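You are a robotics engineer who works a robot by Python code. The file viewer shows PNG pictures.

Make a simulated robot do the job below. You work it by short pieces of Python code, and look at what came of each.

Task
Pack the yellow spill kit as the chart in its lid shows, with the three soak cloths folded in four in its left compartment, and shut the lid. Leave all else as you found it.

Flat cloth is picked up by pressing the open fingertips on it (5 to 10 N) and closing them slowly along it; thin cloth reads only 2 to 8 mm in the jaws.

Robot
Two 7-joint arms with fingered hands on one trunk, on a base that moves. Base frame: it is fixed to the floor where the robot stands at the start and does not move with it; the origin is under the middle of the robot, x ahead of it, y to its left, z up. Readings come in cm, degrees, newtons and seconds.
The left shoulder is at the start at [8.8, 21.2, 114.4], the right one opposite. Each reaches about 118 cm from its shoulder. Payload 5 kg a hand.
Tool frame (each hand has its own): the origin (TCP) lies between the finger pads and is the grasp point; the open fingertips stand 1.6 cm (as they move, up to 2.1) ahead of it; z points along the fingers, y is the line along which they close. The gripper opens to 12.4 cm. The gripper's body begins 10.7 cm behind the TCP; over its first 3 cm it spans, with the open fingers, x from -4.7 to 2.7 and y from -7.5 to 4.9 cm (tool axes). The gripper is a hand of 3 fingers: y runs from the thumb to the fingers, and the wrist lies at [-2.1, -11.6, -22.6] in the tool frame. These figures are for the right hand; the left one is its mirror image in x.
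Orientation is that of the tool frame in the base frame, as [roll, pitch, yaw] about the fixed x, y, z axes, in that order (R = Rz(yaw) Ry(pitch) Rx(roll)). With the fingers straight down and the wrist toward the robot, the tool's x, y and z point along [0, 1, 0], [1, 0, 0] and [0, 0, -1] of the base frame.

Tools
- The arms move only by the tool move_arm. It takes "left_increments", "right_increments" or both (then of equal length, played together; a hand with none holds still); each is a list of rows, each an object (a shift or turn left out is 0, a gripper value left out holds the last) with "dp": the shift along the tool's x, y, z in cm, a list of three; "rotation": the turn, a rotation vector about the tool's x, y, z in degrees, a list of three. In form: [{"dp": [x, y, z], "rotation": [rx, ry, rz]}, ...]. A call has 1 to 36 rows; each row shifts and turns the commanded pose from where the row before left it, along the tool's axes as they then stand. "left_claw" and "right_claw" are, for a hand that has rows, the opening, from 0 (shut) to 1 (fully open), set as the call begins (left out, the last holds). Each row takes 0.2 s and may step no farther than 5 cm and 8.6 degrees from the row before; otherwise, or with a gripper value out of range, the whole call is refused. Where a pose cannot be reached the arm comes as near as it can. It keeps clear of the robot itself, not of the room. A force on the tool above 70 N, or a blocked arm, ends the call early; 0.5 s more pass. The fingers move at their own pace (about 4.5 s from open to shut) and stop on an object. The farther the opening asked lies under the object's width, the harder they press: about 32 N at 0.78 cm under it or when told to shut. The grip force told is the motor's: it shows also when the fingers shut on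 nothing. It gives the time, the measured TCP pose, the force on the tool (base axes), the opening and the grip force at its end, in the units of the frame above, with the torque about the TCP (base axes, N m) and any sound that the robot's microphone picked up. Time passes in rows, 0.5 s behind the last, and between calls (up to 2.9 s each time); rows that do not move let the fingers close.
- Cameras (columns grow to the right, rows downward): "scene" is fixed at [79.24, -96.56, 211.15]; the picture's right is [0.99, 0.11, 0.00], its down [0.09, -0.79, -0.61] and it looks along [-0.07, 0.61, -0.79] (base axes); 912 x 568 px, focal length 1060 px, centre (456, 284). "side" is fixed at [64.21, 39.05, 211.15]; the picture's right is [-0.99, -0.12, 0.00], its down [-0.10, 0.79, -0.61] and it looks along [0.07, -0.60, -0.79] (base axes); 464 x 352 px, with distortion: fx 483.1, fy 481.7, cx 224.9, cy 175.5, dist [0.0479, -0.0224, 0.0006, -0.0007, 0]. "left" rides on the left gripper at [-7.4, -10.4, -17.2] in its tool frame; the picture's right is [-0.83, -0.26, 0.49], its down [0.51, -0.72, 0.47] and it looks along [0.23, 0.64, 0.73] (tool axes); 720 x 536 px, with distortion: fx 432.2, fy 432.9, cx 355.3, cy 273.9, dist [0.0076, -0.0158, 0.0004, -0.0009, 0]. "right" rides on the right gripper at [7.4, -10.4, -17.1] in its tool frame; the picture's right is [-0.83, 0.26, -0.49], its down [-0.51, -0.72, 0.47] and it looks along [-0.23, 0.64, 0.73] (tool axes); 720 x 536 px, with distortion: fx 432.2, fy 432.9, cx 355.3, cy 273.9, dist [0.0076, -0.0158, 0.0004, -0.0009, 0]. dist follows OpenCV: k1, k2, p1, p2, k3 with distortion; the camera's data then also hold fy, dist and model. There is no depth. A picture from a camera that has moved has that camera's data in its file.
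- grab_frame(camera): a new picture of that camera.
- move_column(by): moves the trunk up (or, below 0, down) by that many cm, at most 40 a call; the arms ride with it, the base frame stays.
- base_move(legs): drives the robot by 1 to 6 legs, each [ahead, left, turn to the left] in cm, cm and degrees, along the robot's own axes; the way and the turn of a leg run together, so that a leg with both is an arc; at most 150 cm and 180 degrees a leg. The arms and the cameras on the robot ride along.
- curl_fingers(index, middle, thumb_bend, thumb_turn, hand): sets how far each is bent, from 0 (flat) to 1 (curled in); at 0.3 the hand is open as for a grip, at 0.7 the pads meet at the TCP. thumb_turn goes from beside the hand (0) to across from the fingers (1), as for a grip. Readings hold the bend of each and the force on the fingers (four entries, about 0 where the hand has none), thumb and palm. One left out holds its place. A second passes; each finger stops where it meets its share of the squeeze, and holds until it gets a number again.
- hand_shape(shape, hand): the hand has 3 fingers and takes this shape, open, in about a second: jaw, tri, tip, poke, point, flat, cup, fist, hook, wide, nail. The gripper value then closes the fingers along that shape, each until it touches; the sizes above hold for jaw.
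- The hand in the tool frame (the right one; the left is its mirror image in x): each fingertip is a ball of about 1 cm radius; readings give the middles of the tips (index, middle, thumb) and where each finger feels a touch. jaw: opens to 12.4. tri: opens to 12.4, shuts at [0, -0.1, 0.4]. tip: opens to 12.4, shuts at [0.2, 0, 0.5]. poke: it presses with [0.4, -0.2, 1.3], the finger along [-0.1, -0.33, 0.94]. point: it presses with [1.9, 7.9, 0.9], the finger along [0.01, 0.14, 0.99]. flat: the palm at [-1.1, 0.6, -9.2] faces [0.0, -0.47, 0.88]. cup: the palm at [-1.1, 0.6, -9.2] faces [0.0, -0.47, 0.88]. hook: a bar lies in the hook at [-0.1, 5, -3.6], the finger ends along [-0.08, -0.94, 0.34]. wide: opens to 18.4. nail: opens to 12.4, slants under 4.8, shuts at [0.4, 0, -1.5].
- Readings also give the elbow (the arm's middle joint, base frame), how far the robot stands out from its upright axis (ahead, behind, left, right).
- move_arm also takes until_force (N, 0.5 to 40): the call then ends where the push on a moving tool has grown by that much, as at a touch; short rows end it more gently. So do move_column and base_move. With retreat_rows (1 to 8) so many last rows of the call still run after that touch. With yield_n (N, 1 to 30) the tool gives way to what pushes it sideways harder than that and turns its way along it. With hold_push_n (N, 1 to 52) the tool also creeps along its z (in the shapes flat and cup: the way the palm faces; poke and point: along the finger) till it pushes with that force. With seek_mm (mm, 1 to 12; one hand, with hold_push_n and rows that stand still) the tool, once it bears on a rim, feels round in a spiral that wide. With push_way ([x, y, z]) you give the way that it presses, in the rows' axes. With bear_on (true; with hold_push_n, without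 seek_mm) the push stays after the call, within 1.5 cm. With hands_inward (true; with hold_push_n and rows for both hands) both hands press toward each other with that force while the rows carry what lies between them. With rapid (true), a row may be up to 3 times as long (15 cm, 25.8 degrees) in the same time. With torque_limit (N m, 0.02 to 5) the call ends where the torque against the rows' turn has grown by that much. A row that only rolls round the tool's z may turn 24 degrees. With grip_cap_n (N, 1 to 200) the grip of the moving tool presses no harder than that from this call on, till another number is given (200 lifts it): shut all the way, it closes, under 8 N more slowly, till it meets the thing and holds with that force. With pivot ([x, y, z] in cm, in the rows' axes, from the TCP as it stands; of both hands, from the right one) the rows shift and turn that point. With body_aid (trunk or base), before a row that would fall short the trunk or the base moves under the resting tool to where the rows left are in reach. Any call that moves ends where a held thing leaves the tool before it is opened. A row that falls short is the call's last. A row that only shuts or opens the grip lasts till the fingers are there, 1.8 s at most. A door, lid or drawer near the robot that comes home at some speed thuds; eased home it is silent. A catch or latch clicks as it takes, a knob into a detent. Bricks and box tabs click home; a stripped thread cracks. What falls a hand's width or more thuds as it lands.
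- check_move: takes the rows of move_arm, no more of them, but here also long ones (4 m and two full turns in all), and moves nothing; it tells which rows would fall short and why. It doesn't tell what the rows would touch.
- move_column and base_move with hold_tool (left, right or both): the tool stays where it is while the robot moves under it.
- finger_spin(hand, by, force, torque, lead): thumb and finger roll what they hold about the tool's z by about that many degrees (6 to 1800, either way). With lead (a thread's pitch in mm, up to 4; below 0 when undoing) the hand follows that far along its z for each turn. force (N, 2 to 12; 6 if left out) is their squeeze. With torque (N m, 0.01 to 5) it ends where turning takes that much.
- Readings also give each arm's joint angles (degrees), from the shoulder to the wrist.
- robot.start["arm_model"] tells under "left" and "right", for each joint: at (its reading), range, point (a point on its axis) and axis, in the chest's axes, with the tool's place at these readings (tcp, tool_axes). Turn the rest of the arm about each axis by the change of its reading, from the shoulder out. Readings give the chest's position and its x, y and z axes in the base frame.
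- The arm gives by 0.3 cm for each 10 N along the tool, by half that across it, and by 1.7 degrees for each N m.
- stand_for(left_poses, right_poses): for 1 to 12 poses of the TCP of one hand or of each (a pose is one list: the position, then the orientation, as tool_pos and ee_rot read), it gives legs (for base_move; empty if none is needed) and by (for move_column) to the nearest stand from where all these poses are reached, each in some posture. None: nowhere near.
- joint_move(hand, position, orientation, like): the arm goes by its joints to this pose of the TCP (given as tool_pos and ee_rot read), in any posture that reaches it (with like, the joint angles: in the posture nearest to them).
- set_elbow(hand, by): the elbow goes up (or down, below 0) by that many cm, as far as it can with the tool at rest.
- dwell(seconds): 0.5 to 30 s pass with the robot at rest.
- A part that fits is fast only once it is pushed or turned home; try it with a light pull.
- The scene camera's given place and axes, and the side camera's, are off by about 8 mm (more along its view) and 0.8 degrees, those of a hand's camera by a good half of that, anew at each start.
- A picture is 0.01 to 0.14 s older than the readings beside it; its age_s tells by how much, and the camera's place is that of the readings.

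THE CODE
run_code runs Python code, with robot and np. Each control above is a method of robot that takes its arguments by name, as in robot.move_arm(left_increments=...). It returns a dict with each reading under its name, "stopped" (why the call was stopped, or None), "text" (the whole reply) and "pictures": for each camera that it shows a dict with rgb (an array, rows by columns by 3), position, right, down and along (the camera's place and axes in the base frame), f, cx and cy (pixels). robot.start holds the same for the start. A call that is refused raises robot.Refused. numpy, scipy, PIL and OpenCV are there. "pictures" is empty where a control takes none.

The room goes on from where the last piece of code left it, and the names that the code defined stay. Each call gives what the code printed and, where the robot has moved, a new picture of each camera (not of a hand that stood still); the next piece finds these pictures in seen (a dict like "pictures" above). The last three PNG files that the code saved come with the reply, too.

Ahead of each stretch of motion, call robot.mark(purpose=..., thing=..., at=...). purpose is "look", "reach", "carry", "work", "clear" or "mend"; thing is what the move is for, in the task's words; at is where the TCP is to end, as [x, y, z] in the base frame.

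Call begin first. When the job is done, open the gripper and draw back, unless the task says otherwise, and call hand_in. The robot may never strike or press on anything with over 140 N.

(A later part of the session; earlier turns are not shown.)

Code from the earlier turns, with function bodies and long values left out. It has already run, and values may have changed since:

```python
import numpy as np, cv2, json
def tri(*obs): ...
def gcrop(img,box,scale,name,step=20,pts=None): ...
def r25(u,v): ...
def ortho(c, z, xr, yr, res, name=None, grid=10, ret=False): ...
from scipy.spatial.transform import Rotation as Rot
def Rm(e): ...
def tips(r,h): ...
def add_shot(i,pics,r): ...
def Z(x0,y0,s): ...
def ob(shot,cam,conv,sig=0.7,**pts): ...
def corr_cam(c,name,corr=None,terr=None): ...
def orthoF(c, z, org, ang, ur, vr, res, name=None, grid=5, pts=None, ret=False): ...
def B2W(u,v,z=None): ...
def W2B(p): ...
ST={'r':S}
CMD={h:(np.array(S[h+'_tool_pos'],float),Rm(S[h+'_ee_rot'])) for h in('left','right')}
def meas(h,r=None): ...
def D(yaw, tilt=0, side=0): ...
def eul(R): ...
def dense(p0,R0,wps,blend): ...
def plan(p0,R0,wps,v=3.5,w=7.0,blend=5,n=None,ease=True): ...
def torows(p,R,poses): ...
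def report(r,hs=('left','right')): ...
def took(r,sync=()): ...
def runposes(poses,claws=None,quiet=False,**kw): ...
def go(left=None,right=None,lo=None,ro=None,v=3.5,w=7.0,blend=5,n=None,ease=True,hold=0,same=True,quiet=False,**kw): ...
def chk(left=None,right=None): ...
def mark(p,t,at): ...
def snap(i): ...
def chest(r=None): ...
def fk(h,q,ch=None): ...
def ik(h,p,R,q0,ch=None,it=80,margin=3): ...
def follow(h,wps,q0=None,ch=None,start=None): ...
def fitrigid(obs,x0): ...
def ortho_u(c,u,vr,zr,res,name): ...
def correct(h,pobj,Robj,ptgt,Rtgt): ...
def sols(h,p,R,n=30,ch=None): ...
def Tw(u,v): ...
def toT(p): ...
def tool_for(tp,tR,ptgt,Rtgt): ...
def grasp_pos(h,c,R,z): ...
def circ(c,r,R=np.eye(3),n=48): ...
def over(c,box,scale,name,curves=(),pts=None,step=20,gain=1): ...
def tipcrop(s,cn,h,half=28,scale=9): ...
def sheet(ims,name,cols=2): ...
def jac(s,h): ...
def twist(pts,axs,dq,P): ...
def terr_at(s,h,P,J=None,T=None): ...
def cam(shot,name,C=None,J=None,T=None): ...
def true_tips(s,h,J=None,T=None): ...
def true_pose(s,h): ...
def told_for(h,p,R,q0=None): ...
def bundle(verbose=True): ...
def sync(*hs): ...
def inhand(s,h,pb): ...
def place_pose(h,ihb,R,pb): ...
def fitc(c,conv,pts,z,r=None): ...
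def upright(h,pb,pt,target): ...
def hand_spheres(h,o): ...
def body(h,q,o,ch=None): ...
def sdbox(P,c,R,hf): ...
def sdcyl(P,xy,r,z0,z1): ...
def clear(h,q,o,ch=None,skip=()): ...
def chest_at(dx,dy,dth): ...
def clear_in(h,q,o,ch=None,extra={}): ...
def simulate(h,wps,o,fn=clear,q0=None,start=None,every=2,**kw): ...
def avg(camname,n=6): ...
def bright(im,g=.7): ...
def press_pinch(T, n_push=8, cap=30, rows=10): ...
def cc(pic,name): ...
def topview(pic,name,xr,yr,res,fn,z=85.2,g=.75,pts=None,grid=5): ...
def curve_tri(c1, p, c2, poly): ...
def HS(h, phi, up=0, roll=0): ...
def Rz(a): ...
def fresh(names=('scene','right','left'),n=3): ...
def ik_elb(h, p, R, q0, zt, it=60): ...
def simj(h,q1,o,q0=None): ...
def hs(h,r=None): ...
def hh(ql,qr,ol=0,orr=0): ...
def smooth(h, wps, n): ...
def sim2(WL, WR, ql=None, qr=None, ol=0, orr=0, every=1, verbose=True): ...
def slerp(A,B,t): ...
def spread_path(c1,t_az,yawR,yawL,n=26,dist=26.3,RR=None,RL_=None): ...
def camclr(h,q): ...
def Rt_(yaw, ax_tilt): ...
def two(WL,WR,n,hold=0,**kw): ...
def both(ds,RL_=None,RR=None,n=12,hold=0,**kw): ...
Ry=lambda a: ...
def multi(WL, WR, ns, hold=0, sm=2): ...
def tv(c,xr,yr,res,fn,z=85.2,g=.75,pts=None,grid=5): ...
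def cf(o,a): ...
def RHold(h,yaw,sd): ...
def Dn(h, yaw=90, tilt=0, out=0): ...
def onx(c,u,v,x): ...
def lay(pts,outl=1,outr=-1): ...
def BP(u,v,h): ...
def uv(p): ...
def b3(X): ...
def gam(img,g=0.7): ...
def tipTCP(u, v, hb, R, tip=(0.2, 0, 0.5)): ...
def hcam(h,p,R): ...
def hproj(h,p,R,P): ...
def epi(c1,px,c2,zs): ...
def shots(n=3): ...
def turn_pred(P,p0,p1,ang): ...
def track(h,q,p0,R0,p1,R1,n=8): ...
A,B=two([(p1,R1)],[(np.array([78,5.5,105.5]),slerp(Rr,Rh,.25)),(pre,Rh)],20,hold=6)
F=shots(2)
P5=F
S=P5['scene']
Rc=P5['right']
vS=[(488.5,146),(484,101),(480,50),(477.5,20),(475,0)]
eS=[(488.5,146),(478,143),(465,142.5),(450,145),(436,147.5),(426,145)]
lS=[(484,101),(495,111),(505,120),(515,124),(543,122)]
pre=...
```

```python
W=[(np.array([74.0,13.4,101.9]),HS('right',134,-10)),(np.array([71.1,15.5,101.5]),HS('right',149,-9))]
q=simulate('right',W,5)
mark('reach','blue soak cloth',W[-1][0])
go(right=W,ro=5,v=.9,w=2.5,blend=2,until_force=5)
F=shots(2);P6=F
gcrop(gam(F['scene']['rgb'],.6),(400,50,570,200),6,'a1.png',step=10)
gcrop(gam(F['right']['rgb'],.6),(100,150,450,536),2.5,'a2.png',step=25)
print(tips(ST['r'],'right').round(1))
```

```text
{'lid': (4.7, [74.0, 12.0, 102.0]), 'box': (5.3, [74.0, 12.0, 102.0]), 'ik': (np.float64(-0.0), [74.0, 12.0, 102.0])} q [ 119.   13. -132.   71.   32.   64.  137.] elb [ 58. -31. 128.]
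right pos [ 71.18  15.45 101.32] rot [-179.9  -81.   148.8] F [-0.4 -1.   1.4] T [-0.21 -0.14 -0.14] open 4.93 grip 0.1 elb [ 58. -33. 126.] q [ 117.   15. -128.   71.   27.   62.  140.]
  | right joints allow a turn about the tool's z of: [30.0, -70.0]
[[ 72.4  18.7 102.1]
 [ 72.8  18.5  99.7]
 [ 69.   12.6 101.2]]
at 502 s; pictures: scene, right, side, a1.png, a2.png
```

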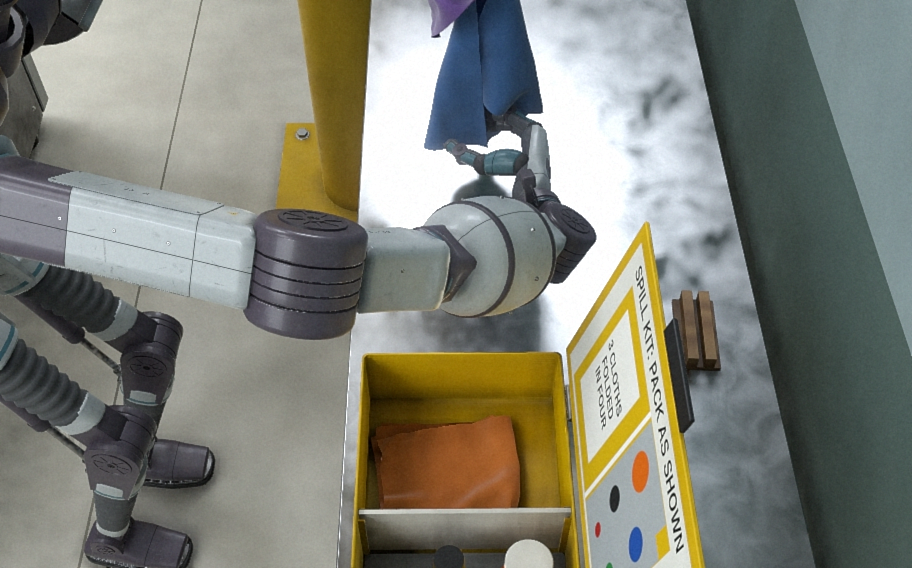

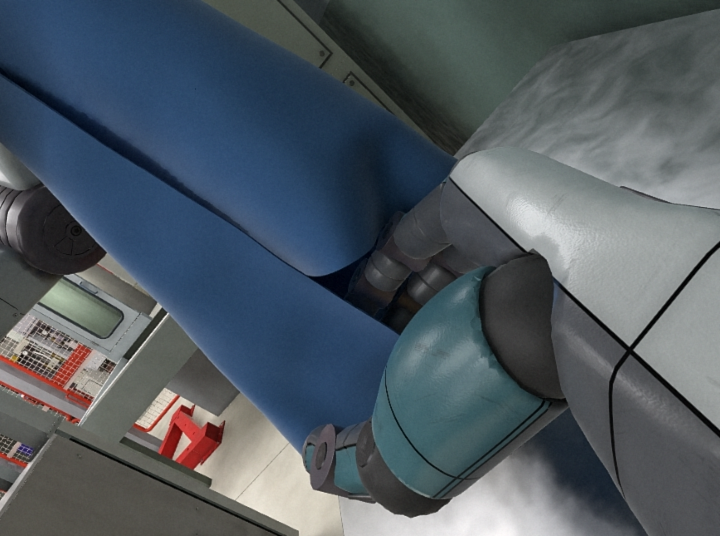

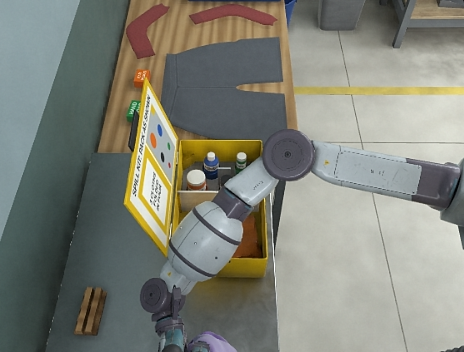

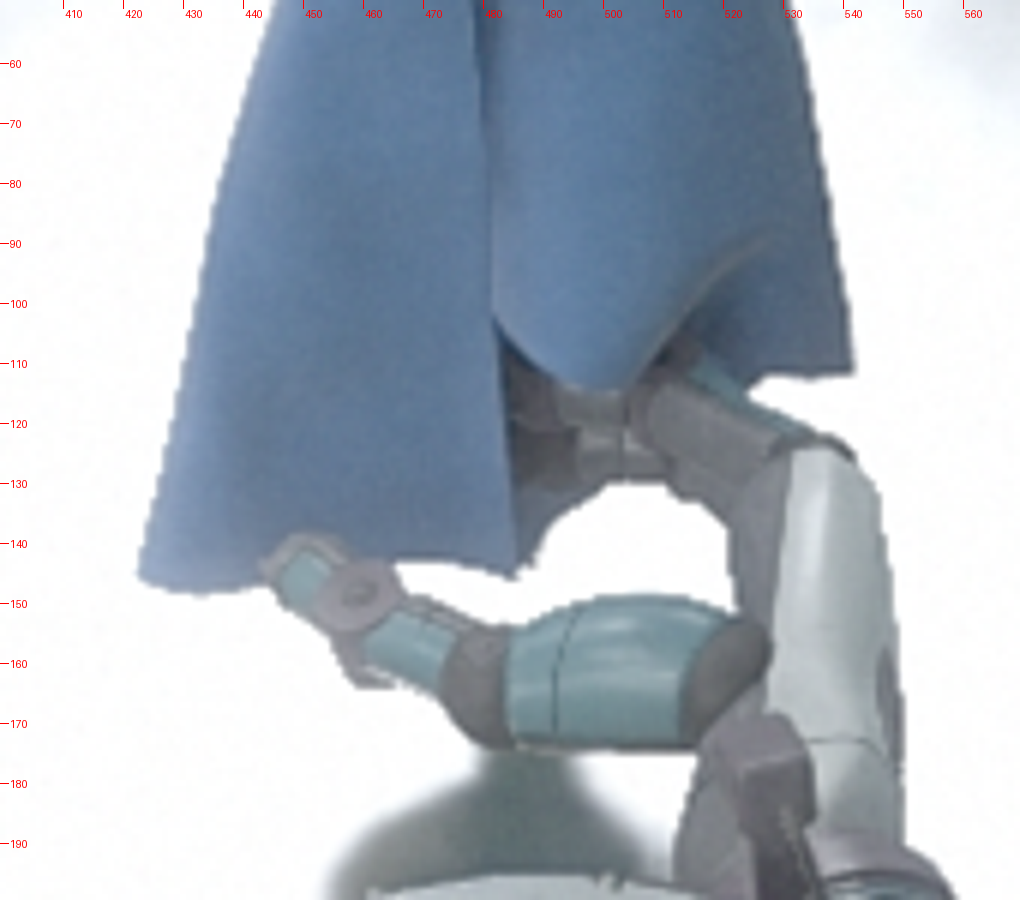

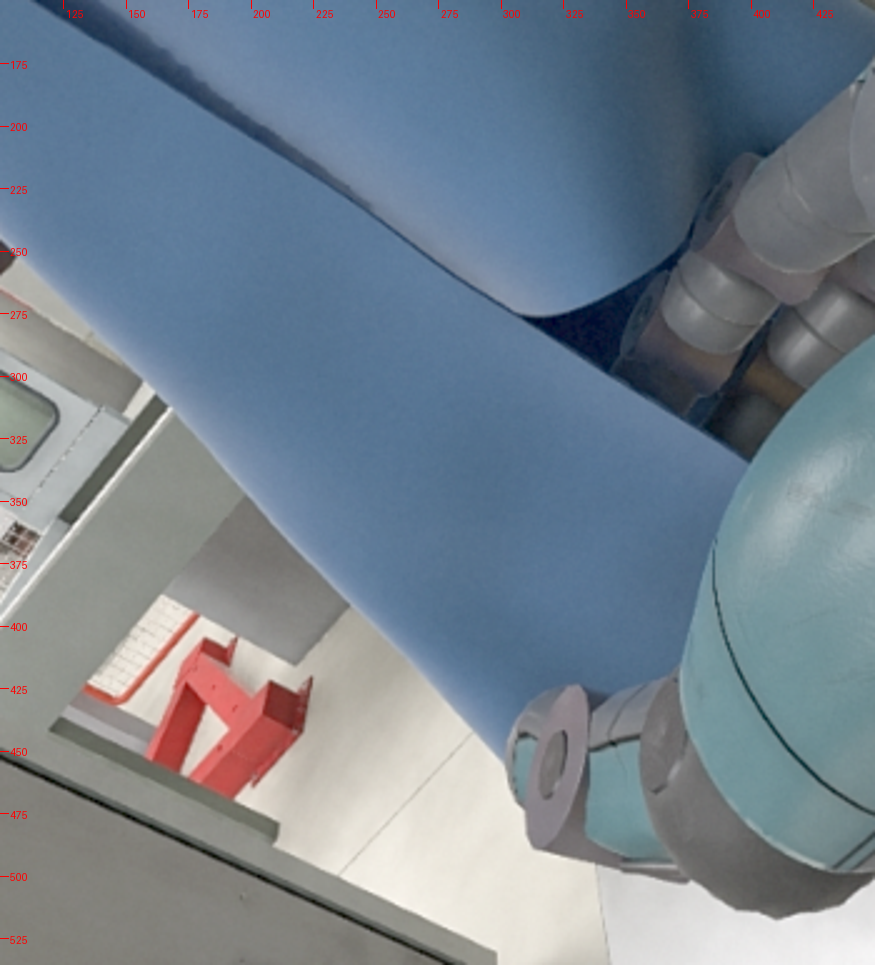

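```python
pr,Rr=CMD['right']
go(right=[(pr+[-.1,.1,.3],Rr)],n=10,ro=0,grip_cap_n=30);hs('right')
F=shots(2);P6=F
gcrop(gam(F['scene']['rgb'],.6),(400,50,570,200),6,'a1.png',step=10)
gcrop(gam(F['right']['rgb'],.6),(100,150,450,536),2.5,'a2.png',step=25)
```

```text
right pos [ 71.04  15.55 101.64] rot [-179.9  -81.   148.8] F [-0.5 -0.9  1.3] T [-0.18 -0.12 -0.15] open 0.0 grip 29.2 elb [ 58. -33. 127.] q [ 117.   15. -128.   71.   27.   62.  140.]
  | right joints allow a turn about the tool's z of: [30.0, -70.0]
right open 0.0 grip 29.2 tips [[0.77, 0.42, 0.41], [-1.77, 0.1, 0.35], [-0.28, -0.86, 0.37]] d 1.66 1.77 [0.0, 0.1, 0.1, 0.0, 0.0, 0.0]
at 507 s; pictures: scene, right, side, a1.png, a2.png
```

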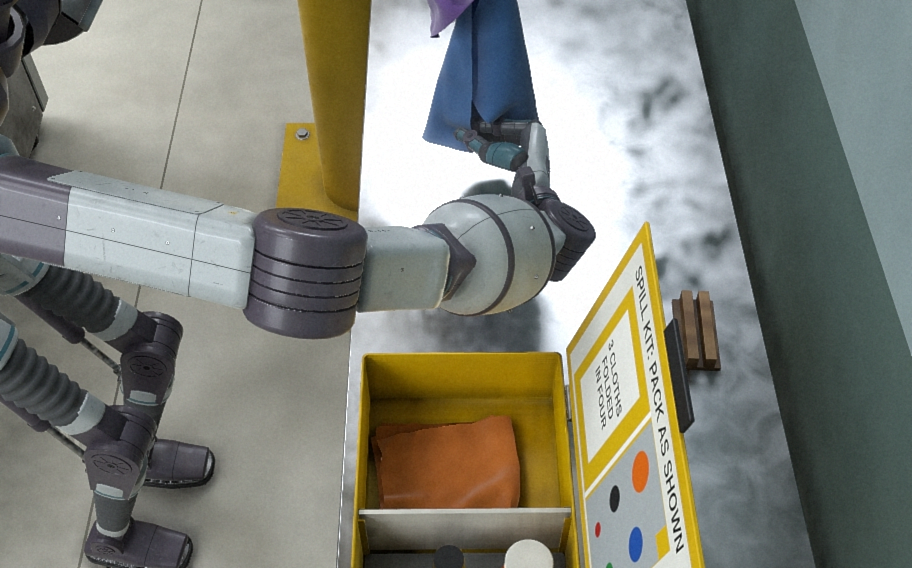

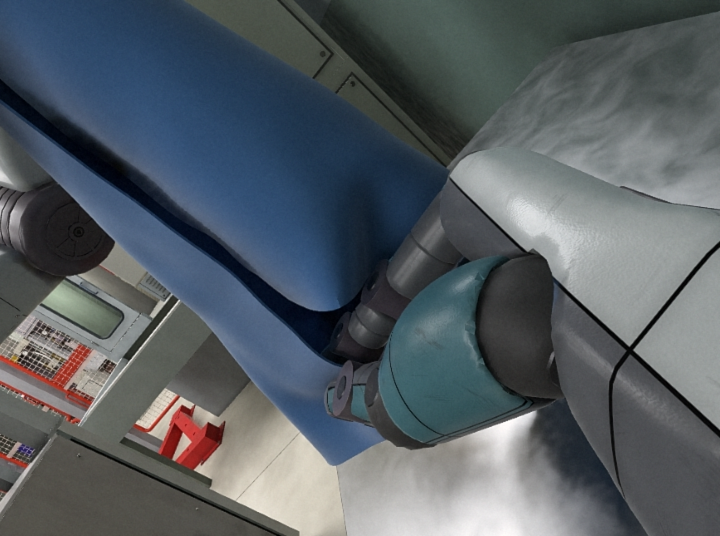

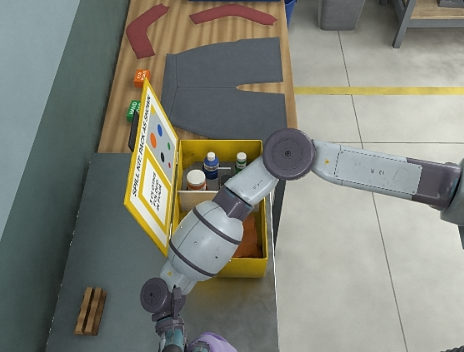

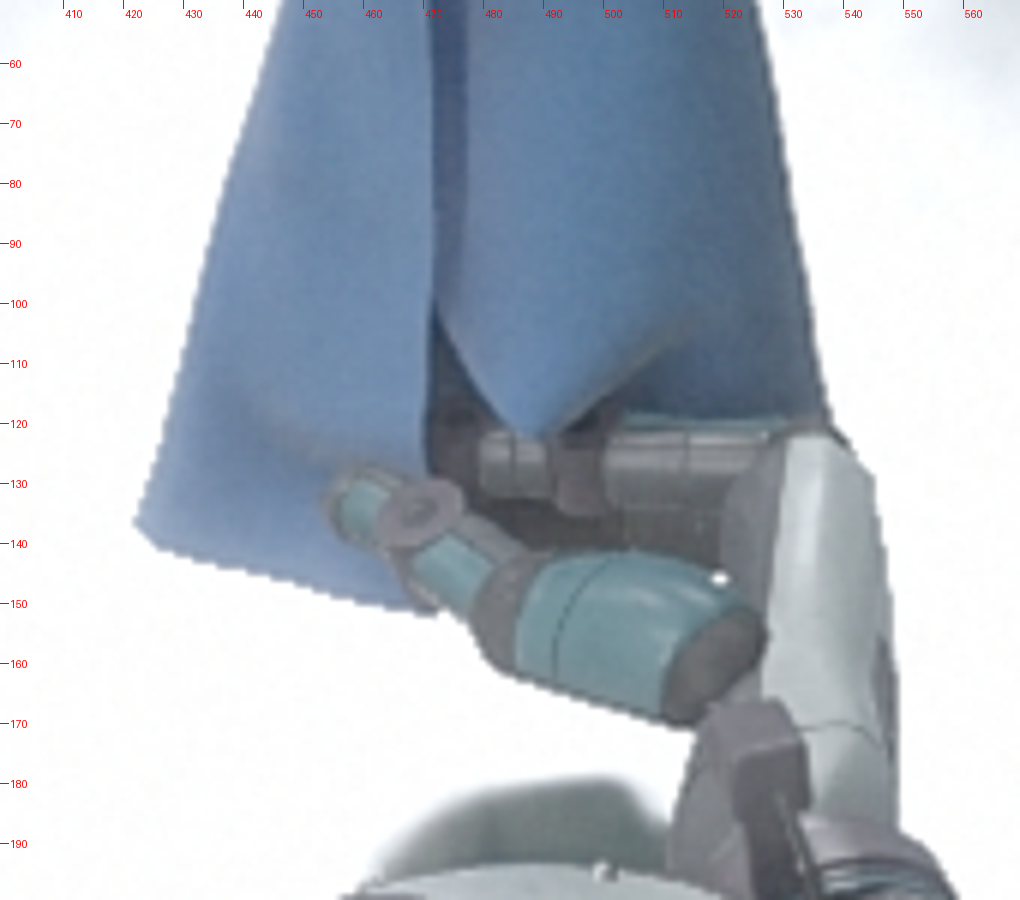

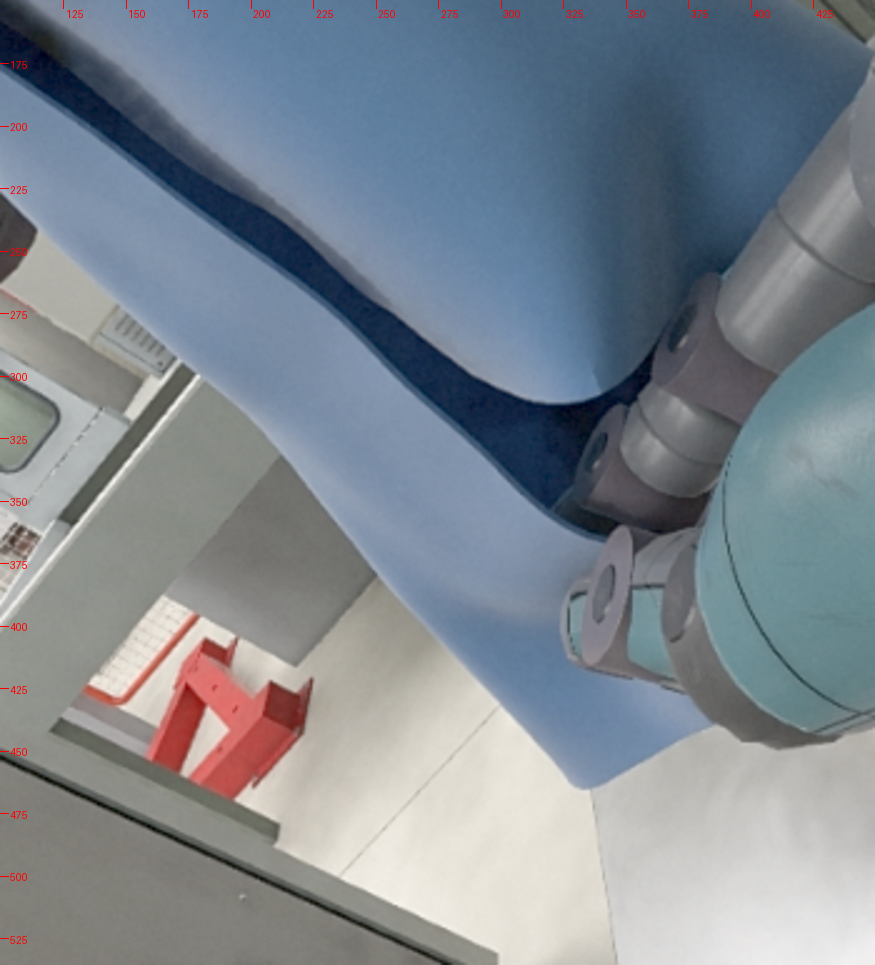

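```python
pr,Rr=CMD['right'];pl,Rl=CMD['left'];print(np.linalg.norm(pl-pr))
def arc(pr1,pl1,Rr1,Rl1,n,L1=None,bump=(0,0,0)):
    pr,Rr=CMD['right'];pl,Rl=CMD['left'];pr1=np.array(pr1,float);pl1=np.array(pl1,float)
    c0=(pr+pl)/2;c1=(pr1+pl1)/2;d0=pl-pr;d1=pl1-pr1;L0=np.linalg.norm(d0);L1=np.linalg.norm(d1);d0=d0/L0;d1=d1/L1
    ax=np.cross(d0,d1);ang=np.arctan2(np.linalg.norm(ax),d0@d1);ax/=np.linalg.norm(ax)
    t=np.arange(1,n+1)/n;s=.25*t+.75*(10*t**3-15*t**4+6*t**5);A=[];B=[]
    for x in s:
        d=Rot.from_rotvec(ax*ang*x).apply(d0)*(L0+(L1-L0)*min(1,x*4));c=c0+(c1-c0)*x+np.array(bump)*4*x*(1-x)
        A.append((c+d/2,slerp(Rl,Rl1,x)));B.append((c-d/2,slerp(Rr,Rr1,x)))
    return A,B
for Rr1 in (RHold('right',135,35),RHold('right',150,40)):
    A,B=arc([82,1,131],[80,41,114],Rr1,D(55,22),30,bump=(0,2,2))
    ql,qr=sim2(A,B,every=6);print(camclr('right',qr),camclr('left',ql))
```

```text
45.911327578278545
0 L [ 71.  20. 147.] [105.  49. -33.  84. 138. -82. -38.] [ 44.  54. 124.] R [ 71.  15. 102.] [ 118.   15. -128.   72.   27.   62.  140.] [ 58. -33. 127.] hh 38.6
6 L [ 72.  26. 146.] [105.  54. -33.  83. 136. -83. -37.] [ 41.  56. 125.] R [ 72.  12. 104.] [ 127.   18. -132.   77.   21.   55.  139.] [ 57. -35. 134.] hh 37.7
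12 L [ 74.  37. 140.] [101.  63. -34.  82. 130. -82. -39.] [ 35.  61. 124.] R [ 76.   5. 111.] [ 149.   18. -142.   88.   10.   42.  141.] [ 51. -36. 150.] hh 35.7
18 L [ 77.  43. 128.] [ 89.  73. -37.  89. 122. -66. -38.] [ 27.  64. 122.] R [ 79.   0. 122.] [ 167.   15. -144.   96.  -30.   30.  168.] [ 42. -34. 162.] hh 34.8
24 L [ 79.  42. 117.] [ 82.  77. -43.  97. 110. -50. -28.] [ 24.  65. 122.] R [ 81.   0. 129.] [ 167.    7. -144.   85.  -43.   35.  169.] [ 42. -27. 163.] hh 33.5
29 L [ 80.  41. 114.] [ 80.  77. -45. 100. 103. -46. -21.] [ 24.  65. 121.] R [ 82.   1. 131.] [ 167.    4. -144.   80.  -47.   38.  169.] [ 43. -24. 163.] hh 32.7
{'Rlid': (4.9, 7), 'ikL': (-0.0, 0), 'ikR': (-10.2, 29)}
6.5 5.5
0 L [ 71.  20. 147.] [105.  49. -33.  84. 138. -82. -38.] [ 44.  54. 124.] R [ 71.  15. 102.] [ 118.   15. -128.   72.   27.   62.  140.] [ 58. -33. 127.] hh 38.6
6 L [ 72.  26. 146.] [105.  54. -33.  83. 136. -83. -37.] [ 41.  56. 125.] R [ 72.  12. 104.] [ 126.   17. -131.   76.   21.   57.  138.] [ 57. -35. 134.] hh 37.9
12 L [ 74.  37. 140.] [101.  63. -34.  82. 130. -82. -39.] [ 35.  61. 124.] R [ 76.   5. 111.] [ 147.   20. -140.   87.    8.   43.  135.] [ 51. -37. 149.] hh 35.1
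18 L [ 77.  43. 128.] [ 89.  73. -37.  89. 122. -66. -38.] [ 27.  64. 122.] R [ 79.   0. 122.] [ 167.   17. -144.   97.  -23.   27.  149.] [ 42. -35. 162.] hh 34.5
24 L [ 79.  42. 117.] [ 82.  77. -43.  97. 110. -50. -28.] [ 24.  65. 122.] R [ 81.   0. 129.] [ 167.   12. -144.   93.  -51.   22.  163.] [ 42. -31. 162.] hh 33.0
29 L [ 80.  41. 114.] [ 80.  77. -45. 100. 103. -46. -21.] [ 24.  65. 121.] R [ 82.   1. 131.] [ 167.    9. -144.   91.  -61.   21.  169.] [ 42. -29. 163.] hh 32.1
{'Rlid': (4.8, 7), 'ikL': (-0.0, 0), 'ikR': (-9.8, 29)}
7.4 5.5
at 507 s; pictures: none, as the robot has not moved
```

```python
def pw(Rs,ss,x):
    i=min(np.searchsorted(ss,x,side='right')-1,len(ss)-2);return slerp(Rs[i],Rs[i+1],(x-ss[i])/(ss[i+1]-ss[i]))
def arc2(pr1,pl1,RRs,RLs,n,bump=(0,0,0),ssr=None,ssl=None):
    A,B=arc(pr1,pl1,RRs[-1],RLs[-1],n,bump=bump)
    t=np.arange(1,n+1)/n;s=.25*t+.75*(10*t**3-15*t**4+6*t**5);s=.5*s+.5*t
    RRs=[CMD['right'][1]]+RRs;RLs=[CMD['left'][1]]+RLs
    ssr=ssr or list(np.linspace(0,1,len(RRs)));ssl=ssl or list(np.linspace(0,1,len(RLs)))
    return [(a[0],pw(RLs,ssl,x)) for a,x in zip(A,s)],[(b[0],pw(RRs,ssr,x)) for b,x in zip(B,s)]
for RRs in ([HS('right',105,-30),D(105,10),RHold('right',135,30)],[HS('right',95,-25),D(100,25),RHold('right',145,35)],[HS('right',110,-45),D(125,15),RHold('right',150,40)]):
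    A,B=arc2([82,1,131],[80,41,114],RRs,[D(55,22)],33,bump=(0,2,2))
    qr=np.array(ST['r']['right_joint angles'],float)
    for i,(p_,R_) in enumerate(B):
        qr,e,pts=ik('right',p_,R_,qr,it=25)
        if i%4==0: print(i,p_.round(0),qr.round(0),pts[3].round(0),round(e,1),camclr('right',qr),min(clear('right',qr,0).values()))
    print(robot.check_move(right_increments=torows(*CMD['right'],B))['text'][:300])
```

```text
0 [ 71.  15. 102.] [ 118.   16. -128.   74.   28.   58.  139.] [ 58. -34. 128.] 0.0 3.6 7.2
4 [ 72.  14. 103.] [ 123.   23. -128.   86.   30.   42.  136.] [ 56. -39. 131.] 0.0 5.0 7.2
8 [ 73.  11. 105.] [ 127.   32. -126.   99.   34.   21.  132.] [ 53. -46. 134.] 0.0 6.8 11.3
12 [ 75.   6. 109.] [ 135.   39. -124.  111.   37.   -4.  129.] [ 49. -51. 138.] 0.0 8.7 16.7
16 [ 77.   2. 115.] [ 162.   24. -144.  112.   63.  -11.  108.] [ 43. -41. 158.] 0.0 9.2 18.0
20 [ 79.   0. 122.] [ 167.   20. -136.  110.   79.  -36.   80.] [ 41. -38. 161.] 0.0 10.2 19.6
24 [ 81.   0. 127.] [ 167.   20. -131.  104.   89.  -41.   53.] [ 41. -37. 162.] 0.0 9.5 19.8
28 [ 82.   1. 130.] [ 167.   19. -129.  100.   93.  -44.   36.] [ 41. -36. 162.] 0.0 8.8 20.9
32 [ 82.   1. 131.] [ 167.   17. -128.   99.   94.  -46.   26.] [ 41. -35. 162.] 0.0 8.2 21.7
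every row is in reach
right fingertips at the last pose, as now bent (base frame): [[82.0, 1.6, 130.0], [83.5, -0.1, 131.4], [81.8, 0.1, 130.6]]
0 [ 71.  15. 102.] [ 118.   17. -127.   75.   28.   58.  139.] [ 58. -34. 128.] 0.0 3.7 7.1
4 [ 72.  14. 103.] [ 121.   25. -126.   88.   32.   39.  135.] [ 56. -41. 130.] 0.0 5.3 7.7
8 [ 73.  11. 105.] [ 121.   36. -118.  103.   39.   12.  126.] [ 51. -49. 129.] 0.0 7.5 10.4
12 [ 75.   6. 109.] [111.  46. -97. 116.  36. -23. 122.] [ 47. -55. 124.] 0.0 9.8 17.2
16 [ 77.   2. 115.] [ 133.   42. -107.  120.   44.  -45.  106.] [ 47. -53. 138.] 0.0 10.7 18.6
20 [ 79.   0. 122.] [ 147.   33. -112.  119.   46.  -63.   92.] [ 47. -47. 148.] 0.0 10.9 19.7
24 [ 81.   0. 127.] [ 154.   30. -115.  111.   62.  -53.   61.] [ 45. -45. 153.] 0.0 9.9 19.9
28 [ 82.   1. 130.] [ 157.   27. -116.  105.   75.  -50.   36.] [ 44. -42. 156.] 0.0 8.7 21.1
32 [ 82.   1. 131.] [ 158.   25. -116.  102.   83.  -51.   18.] [ 45. -40. 157.] 0.0 7.6 22.0
every row is in reach
right fingertips at the last pose, as now bent (base frame): [[82.0, 1.5, 129.9], [83.6, 0.1, 131.5], [81.9, 0.0, 130.6]]
0 [ 71.  15. 102.] [ 119.   16. -128.   74.   27.   58.  140.] [ 58. -34. 128.] 0.0 3.6 7.2
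4 [ 72.  14. 103.] [ 125.   21. -130.   86.   28.   42.  138.] [ 56. -38. 133.] 0.0 5.1 7.6
8 [ 73.  11. 105.] [ 135.   27. -133.   98.   28.   21.  137.] [ 53. -43. 140.] 0.0 6.9 12.0
12 [ 75.   6. 109.] [ 149.   28. -138.  109.   29.    1.  139.] [ 48. -44. 149.] 0.0 8.4 18.2
16 [ 77.   2. 115.] [ 162.   24. -144.  110.   83.   -5.   73.] [ 43. -41. 157.] 0.0 8.7 19.0
20 [ 79.   0. 122.] [ 167.   25. -140.  111.   77.  -18.   64.] [ 40. -41. 160.] 0.0 9.2 20.1
24 [ 81.   0. 127.] [ 167.   24. -133.  107.   87.  -29.   36.] [ 40. -41. 161.] 0.0 8.8 20.1
28 [ 82.   1. 130.] [ 167.   22. -129.  105.   87.  -35.   24.] [ 40. -39. 161.] 0.0 8.3 21.3
32 [ 82.   1. 131.] [ 167.   21. -128.  104.   83.  -39.   18.] [ 41. -38. 162.] 0.0 7.9 22.1
right hand would fall short: row 17 (row 17: joint 3 at its end (1 is at the shoulder); short by 1.6 cm and 5.0 degrees; another posture of the arm reaches the last pose; with body_aid the robot looks for a place from which the rows are in reach)
right fingertips at the last pose, as now bent (base
at 507 s; pictures: scene, side
```

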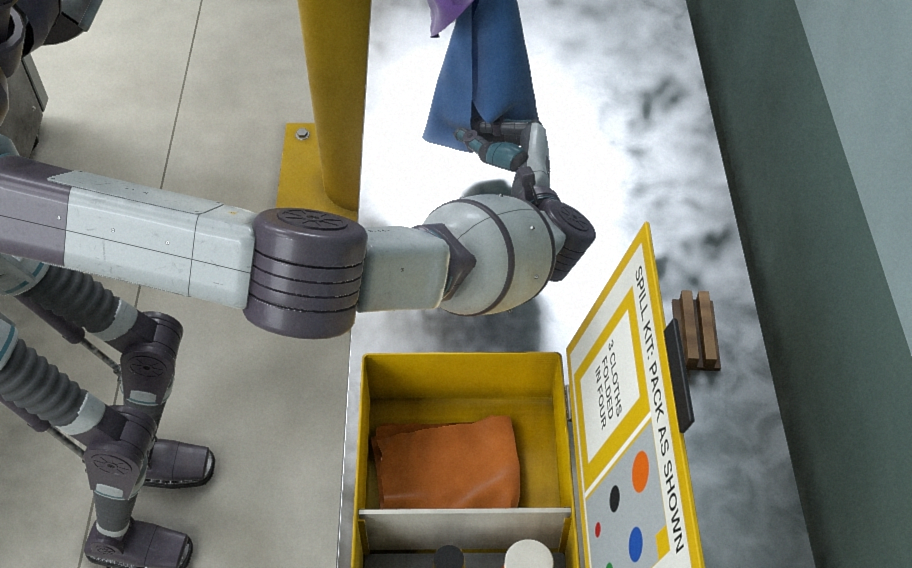

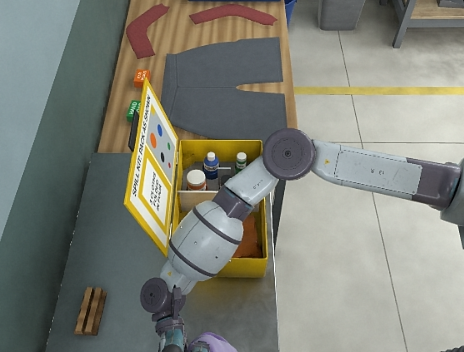

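```python
A,B=arc2([82,1,131],[80,41,115],[HS('right',95,-25),D(100,25),RHold('right',143,32)],[D(55,22)],34,bump=(0,2,2))
mark('mend','blue soak cloth',B[-1][0])
runposes({'left':A+[A[-1]]*2,'right':B+[B[-1]]*2});hs('left');hs('right')
F=shots(1);P7=F
gcrop(gam(F['scene']['rgb'],.6),(420,0,680,240),4,'a1.png',step=20)
```

```text
left pos [ 79.86  40.87 115.24] rot [157.9  -0.5  55.2] F [ 0.2 -0.7  0. ] T [-0.15  0.   -0.14] open 0.0 grip 29.8 elb [ 24.  65. 122.] q [ 82.  77. -45. 101. 102. -46. -20.]
right pos [ 82.15   1.07 130.82] rot [-179.9   31.8  142.8] F [-0.8  1.7 -1.2] T [ 0.05 -0.16 -0.1 ] open 0.0 grip 29.8 elb [ 47. -41. 154.] q [ 153.   26. -109.  100.   82.  -56.   17.]
  | left joints allow a turn about the tool's z of: [160.0, -170.0] | right joints allow a turn about the tool's z of: [170.0, -170.0]
  off target left [-0.14 -0.13  0.24]
left open 0.0 grip 29.8 tips [[-0.79, 0.38, 0.62], [1.73, -0.04, 0.27], [0.13, -1.32, 0.37]] d 1.95 2.05 [0.0, 0.0, 0.1, 0.0, 0.0, 0.0]
right open 0.0 grip 29.8 tips [[0.77, 0.42, 0.41], [-1.77, 0.1, 0.35], [-0.24, -0.79, 0.44]] d 1.58 1.77 [0.0, 0.1, 0.1, 0.1, 0.1, 0.0]
at 515 s; pictures: scene, right, left, side, a1.png
```

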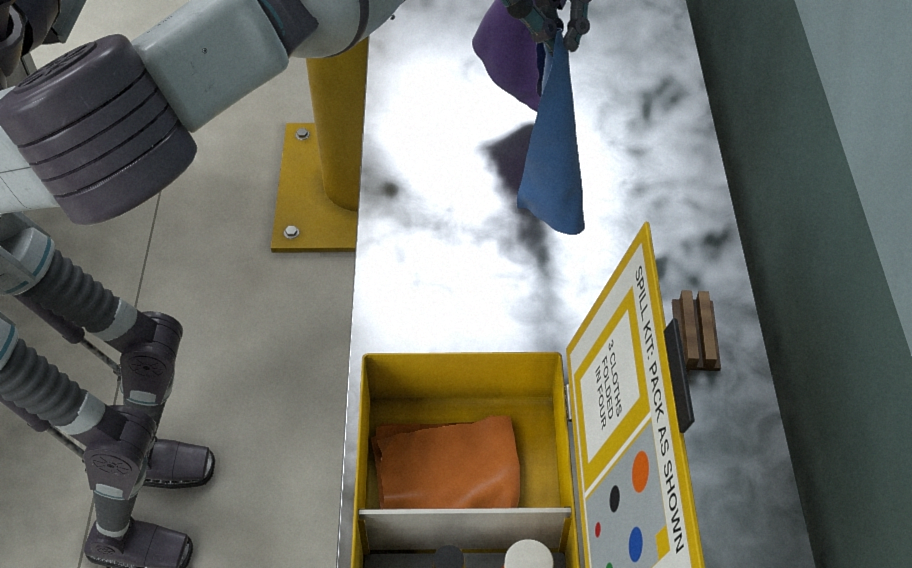

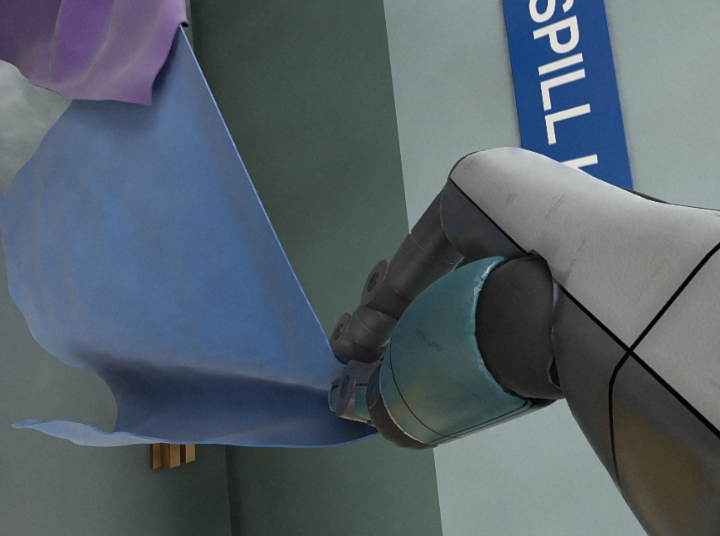

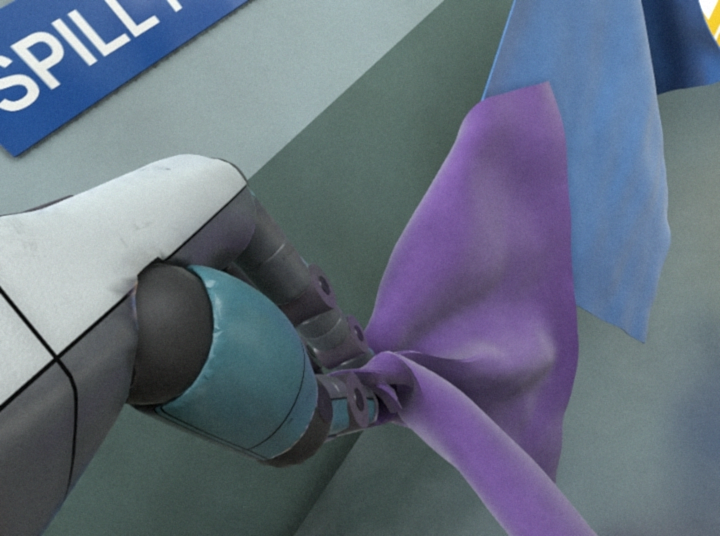

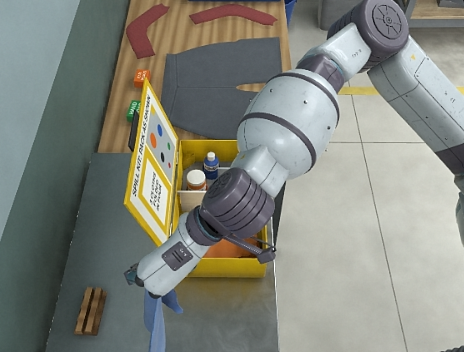

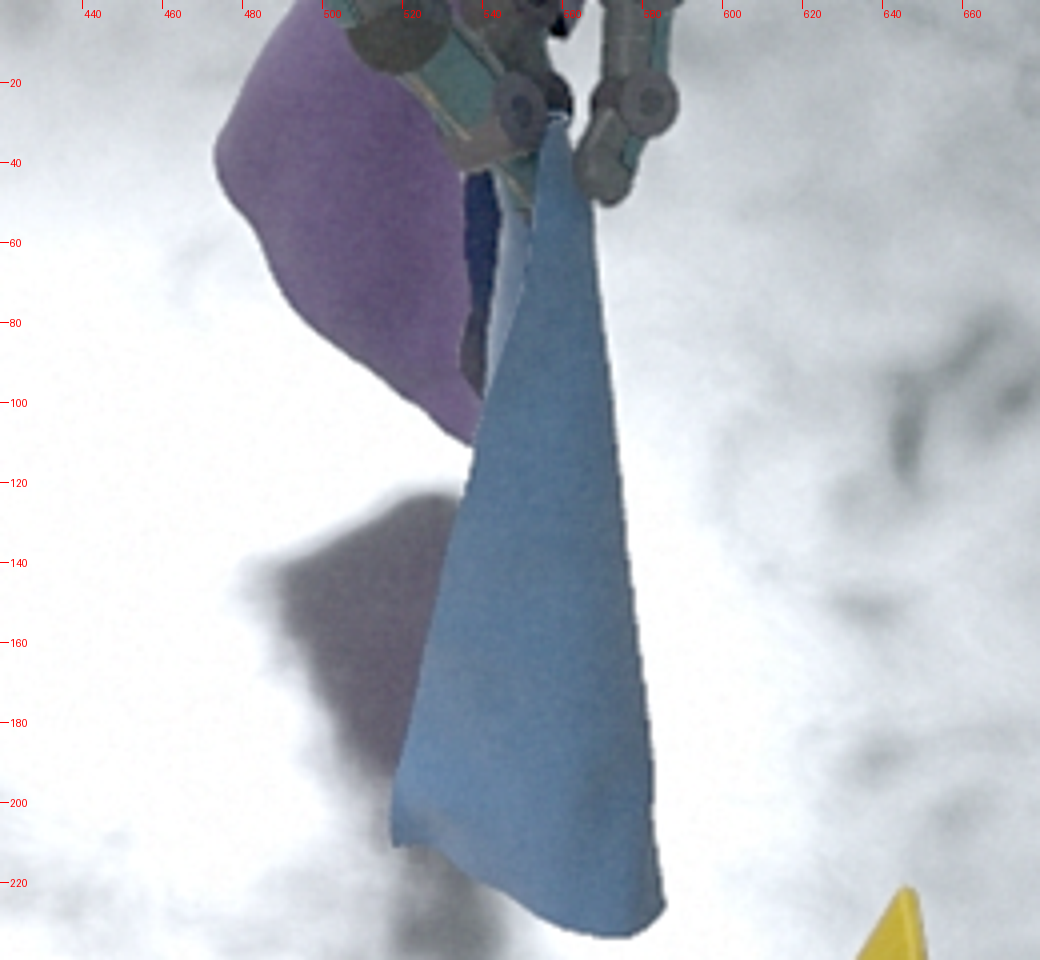

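```python
F=shots(2);P7=F
gcrop(gam(F['right']['rgb'],.7),(0,0,300,220),4,'a1.png',step=25)
gcrop(gam(F['left']['rgb'],.7),(330,0,720,536),2,'a2.png',step=50)
print(tri((F['right'],151,105),(F['left'],550,82)))
print(tri((F['right'],184,24),(F['left'],478,100)))
print(ST['r']['left_mean force'],ST['r']['right_mean force'])
```

```text
(array([ 80.21,  18.71, 117.27]), [0.11, 0.11])
(array([ 80.89,  24.01, 119.61]), [0.07, 0.07])
[0.41, -0.86, -0.19] [-0.81, 1.57, -1.11]
at 516 s; pictures: a1.png, a2.png
```

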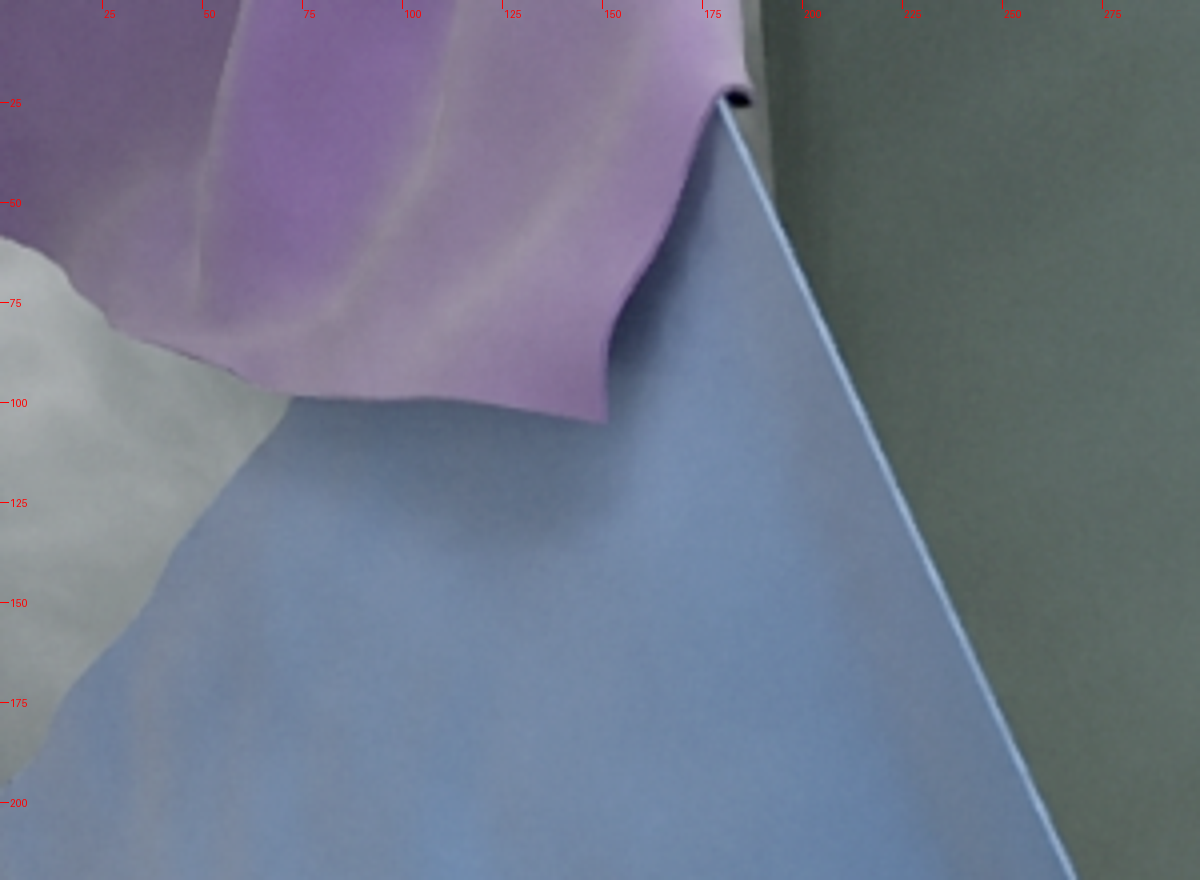

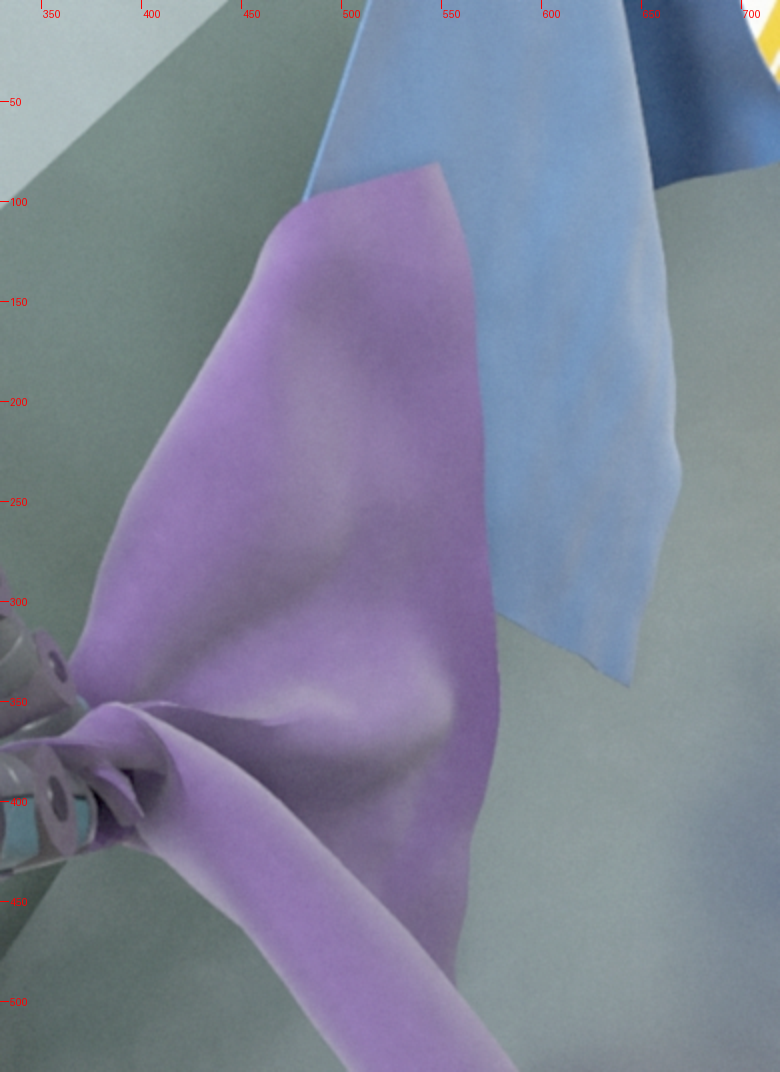

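```python
pl,Rl=CMD['left'];pr,Rr=CMD['right'];d=(pl-pr)/np.linalg.norm(pl-pr)
mark('mend','purple soak cloth',pl+d*12)
r=go(left=[(pl+d*12,Rl)],v=.5,ease=False,until_force=6);hs('left');hs('right');print(r['right_ft_force'])
F=shots(1);P7=F
gcrop(gam(F['right']['rgb'],.7),(0,0,400,536),2,'a1.png',step=50)
```

```text
STOPPED: stopped in row 9 (left hand): the force on the tool changed by as much as was asked; the commanded pose now lies on the row's line, as far along as the tool got
left pos [ 79.8   43.67 114.01] rot [157.8  -0.4  55.1] F [ 0.4 -4.7  1.2] T [-0.23 -0.03 -0.18] open 0.0 grip 30.1 elb [ 23.  65. 122.] q [ 79.  78. -44.  98. 106. -46. -26.]
  | left joints allow a turn about the tool's z of: [150.0, -180.0] | stopped in row 9 (left hand): the force on the tool changed by as much as was asked; the commanded pose now lies on the row's line, as far along as the tool got
  off target left [ 0.36 -8.46  3.46]
left open 0.0 grip 30.1 tips [[-0.79, 0.38, 0.62], [1.7, -0.1, 0.36], [0.1, -1.31, 0.39]] d 1.92 2.01 [0.1, 0.0, 0.0, 0.0, 0.0, 0.1]
right open 0.0 grip 30.2 tips [[0.77, 0.42, 0.41], [-1.77, 0.1, 0.35], [-0.24, -0.79, 0.44]] d 1.58 1.77 [0.0, 0.0, 0.0, 0.0, 0.1, 0.1]
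[-1.0, 5.3, -2.5]
at 519 s; pictures: scene, left, side, a1.png
```

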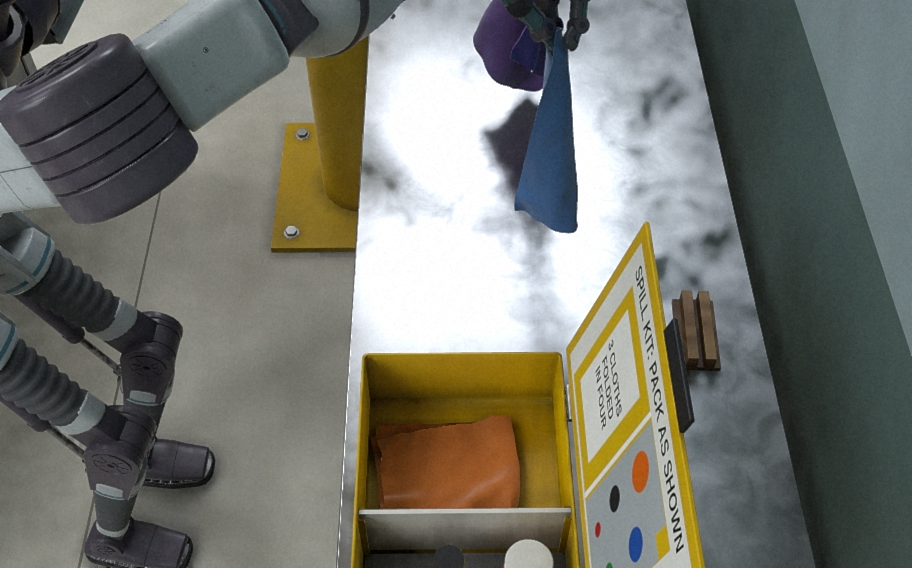

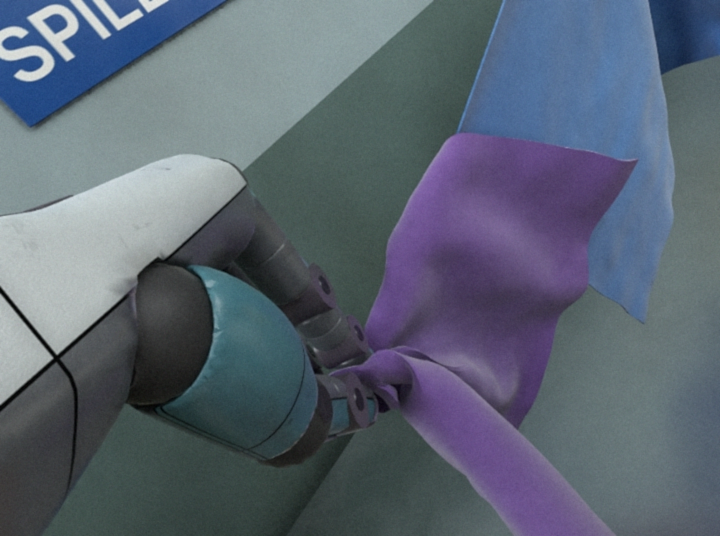

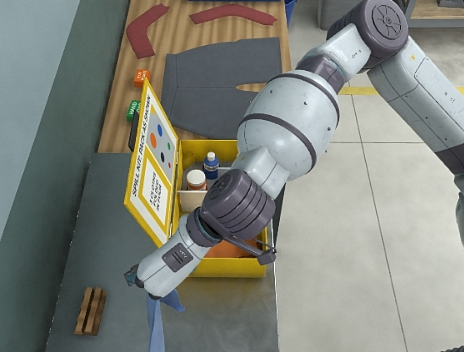

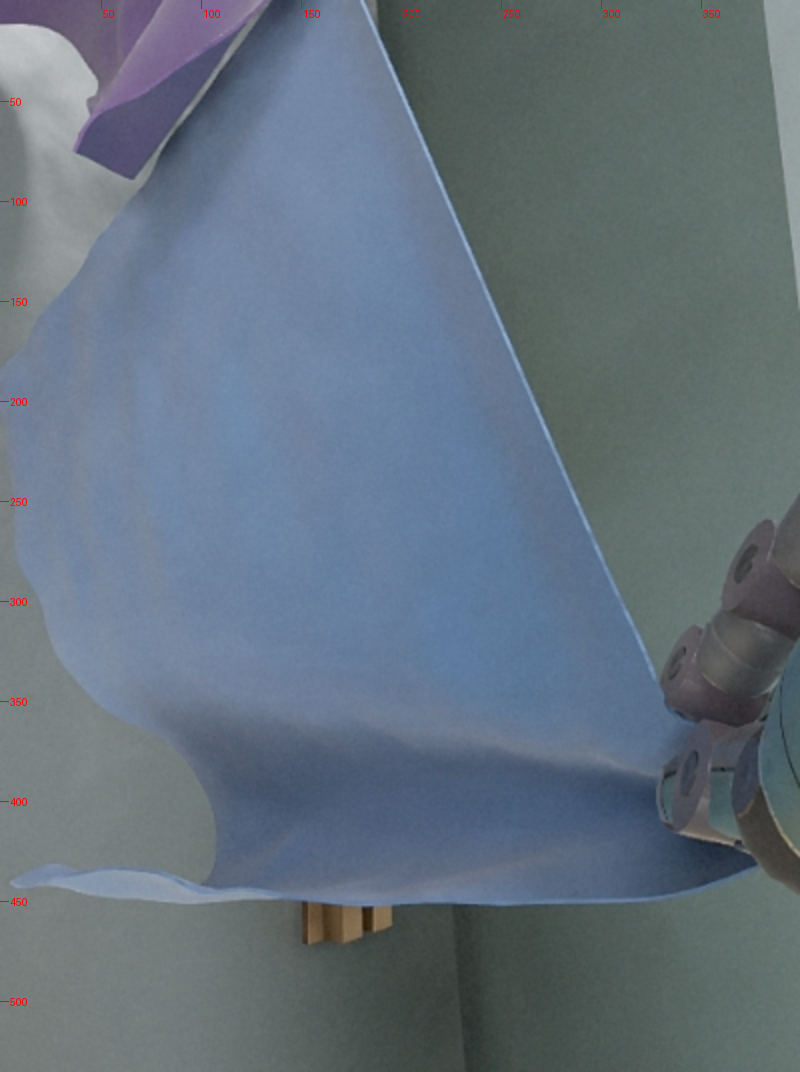

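```python
F=shots(3);P7=F
gcrop(gam(F['left']['rgb'],.7),(330,60,690,536),2.2,'a2.png',step=50)
gcrop(gam(F['right']['rgb'],.7),(0,0,300,220),4,'a1.png',step=25)
gcrop(gam(F['scene']['rgb'],.5),(450,0,620,130),6,'a3.png',step=20)
r=robot.grab_frame(camera='left');print({k:r[k] for k in r if 'force' in k and 'finger' not in k})
```

```text
{}
at 520 s; pictures: a2.png, a1.png, a3.png
```

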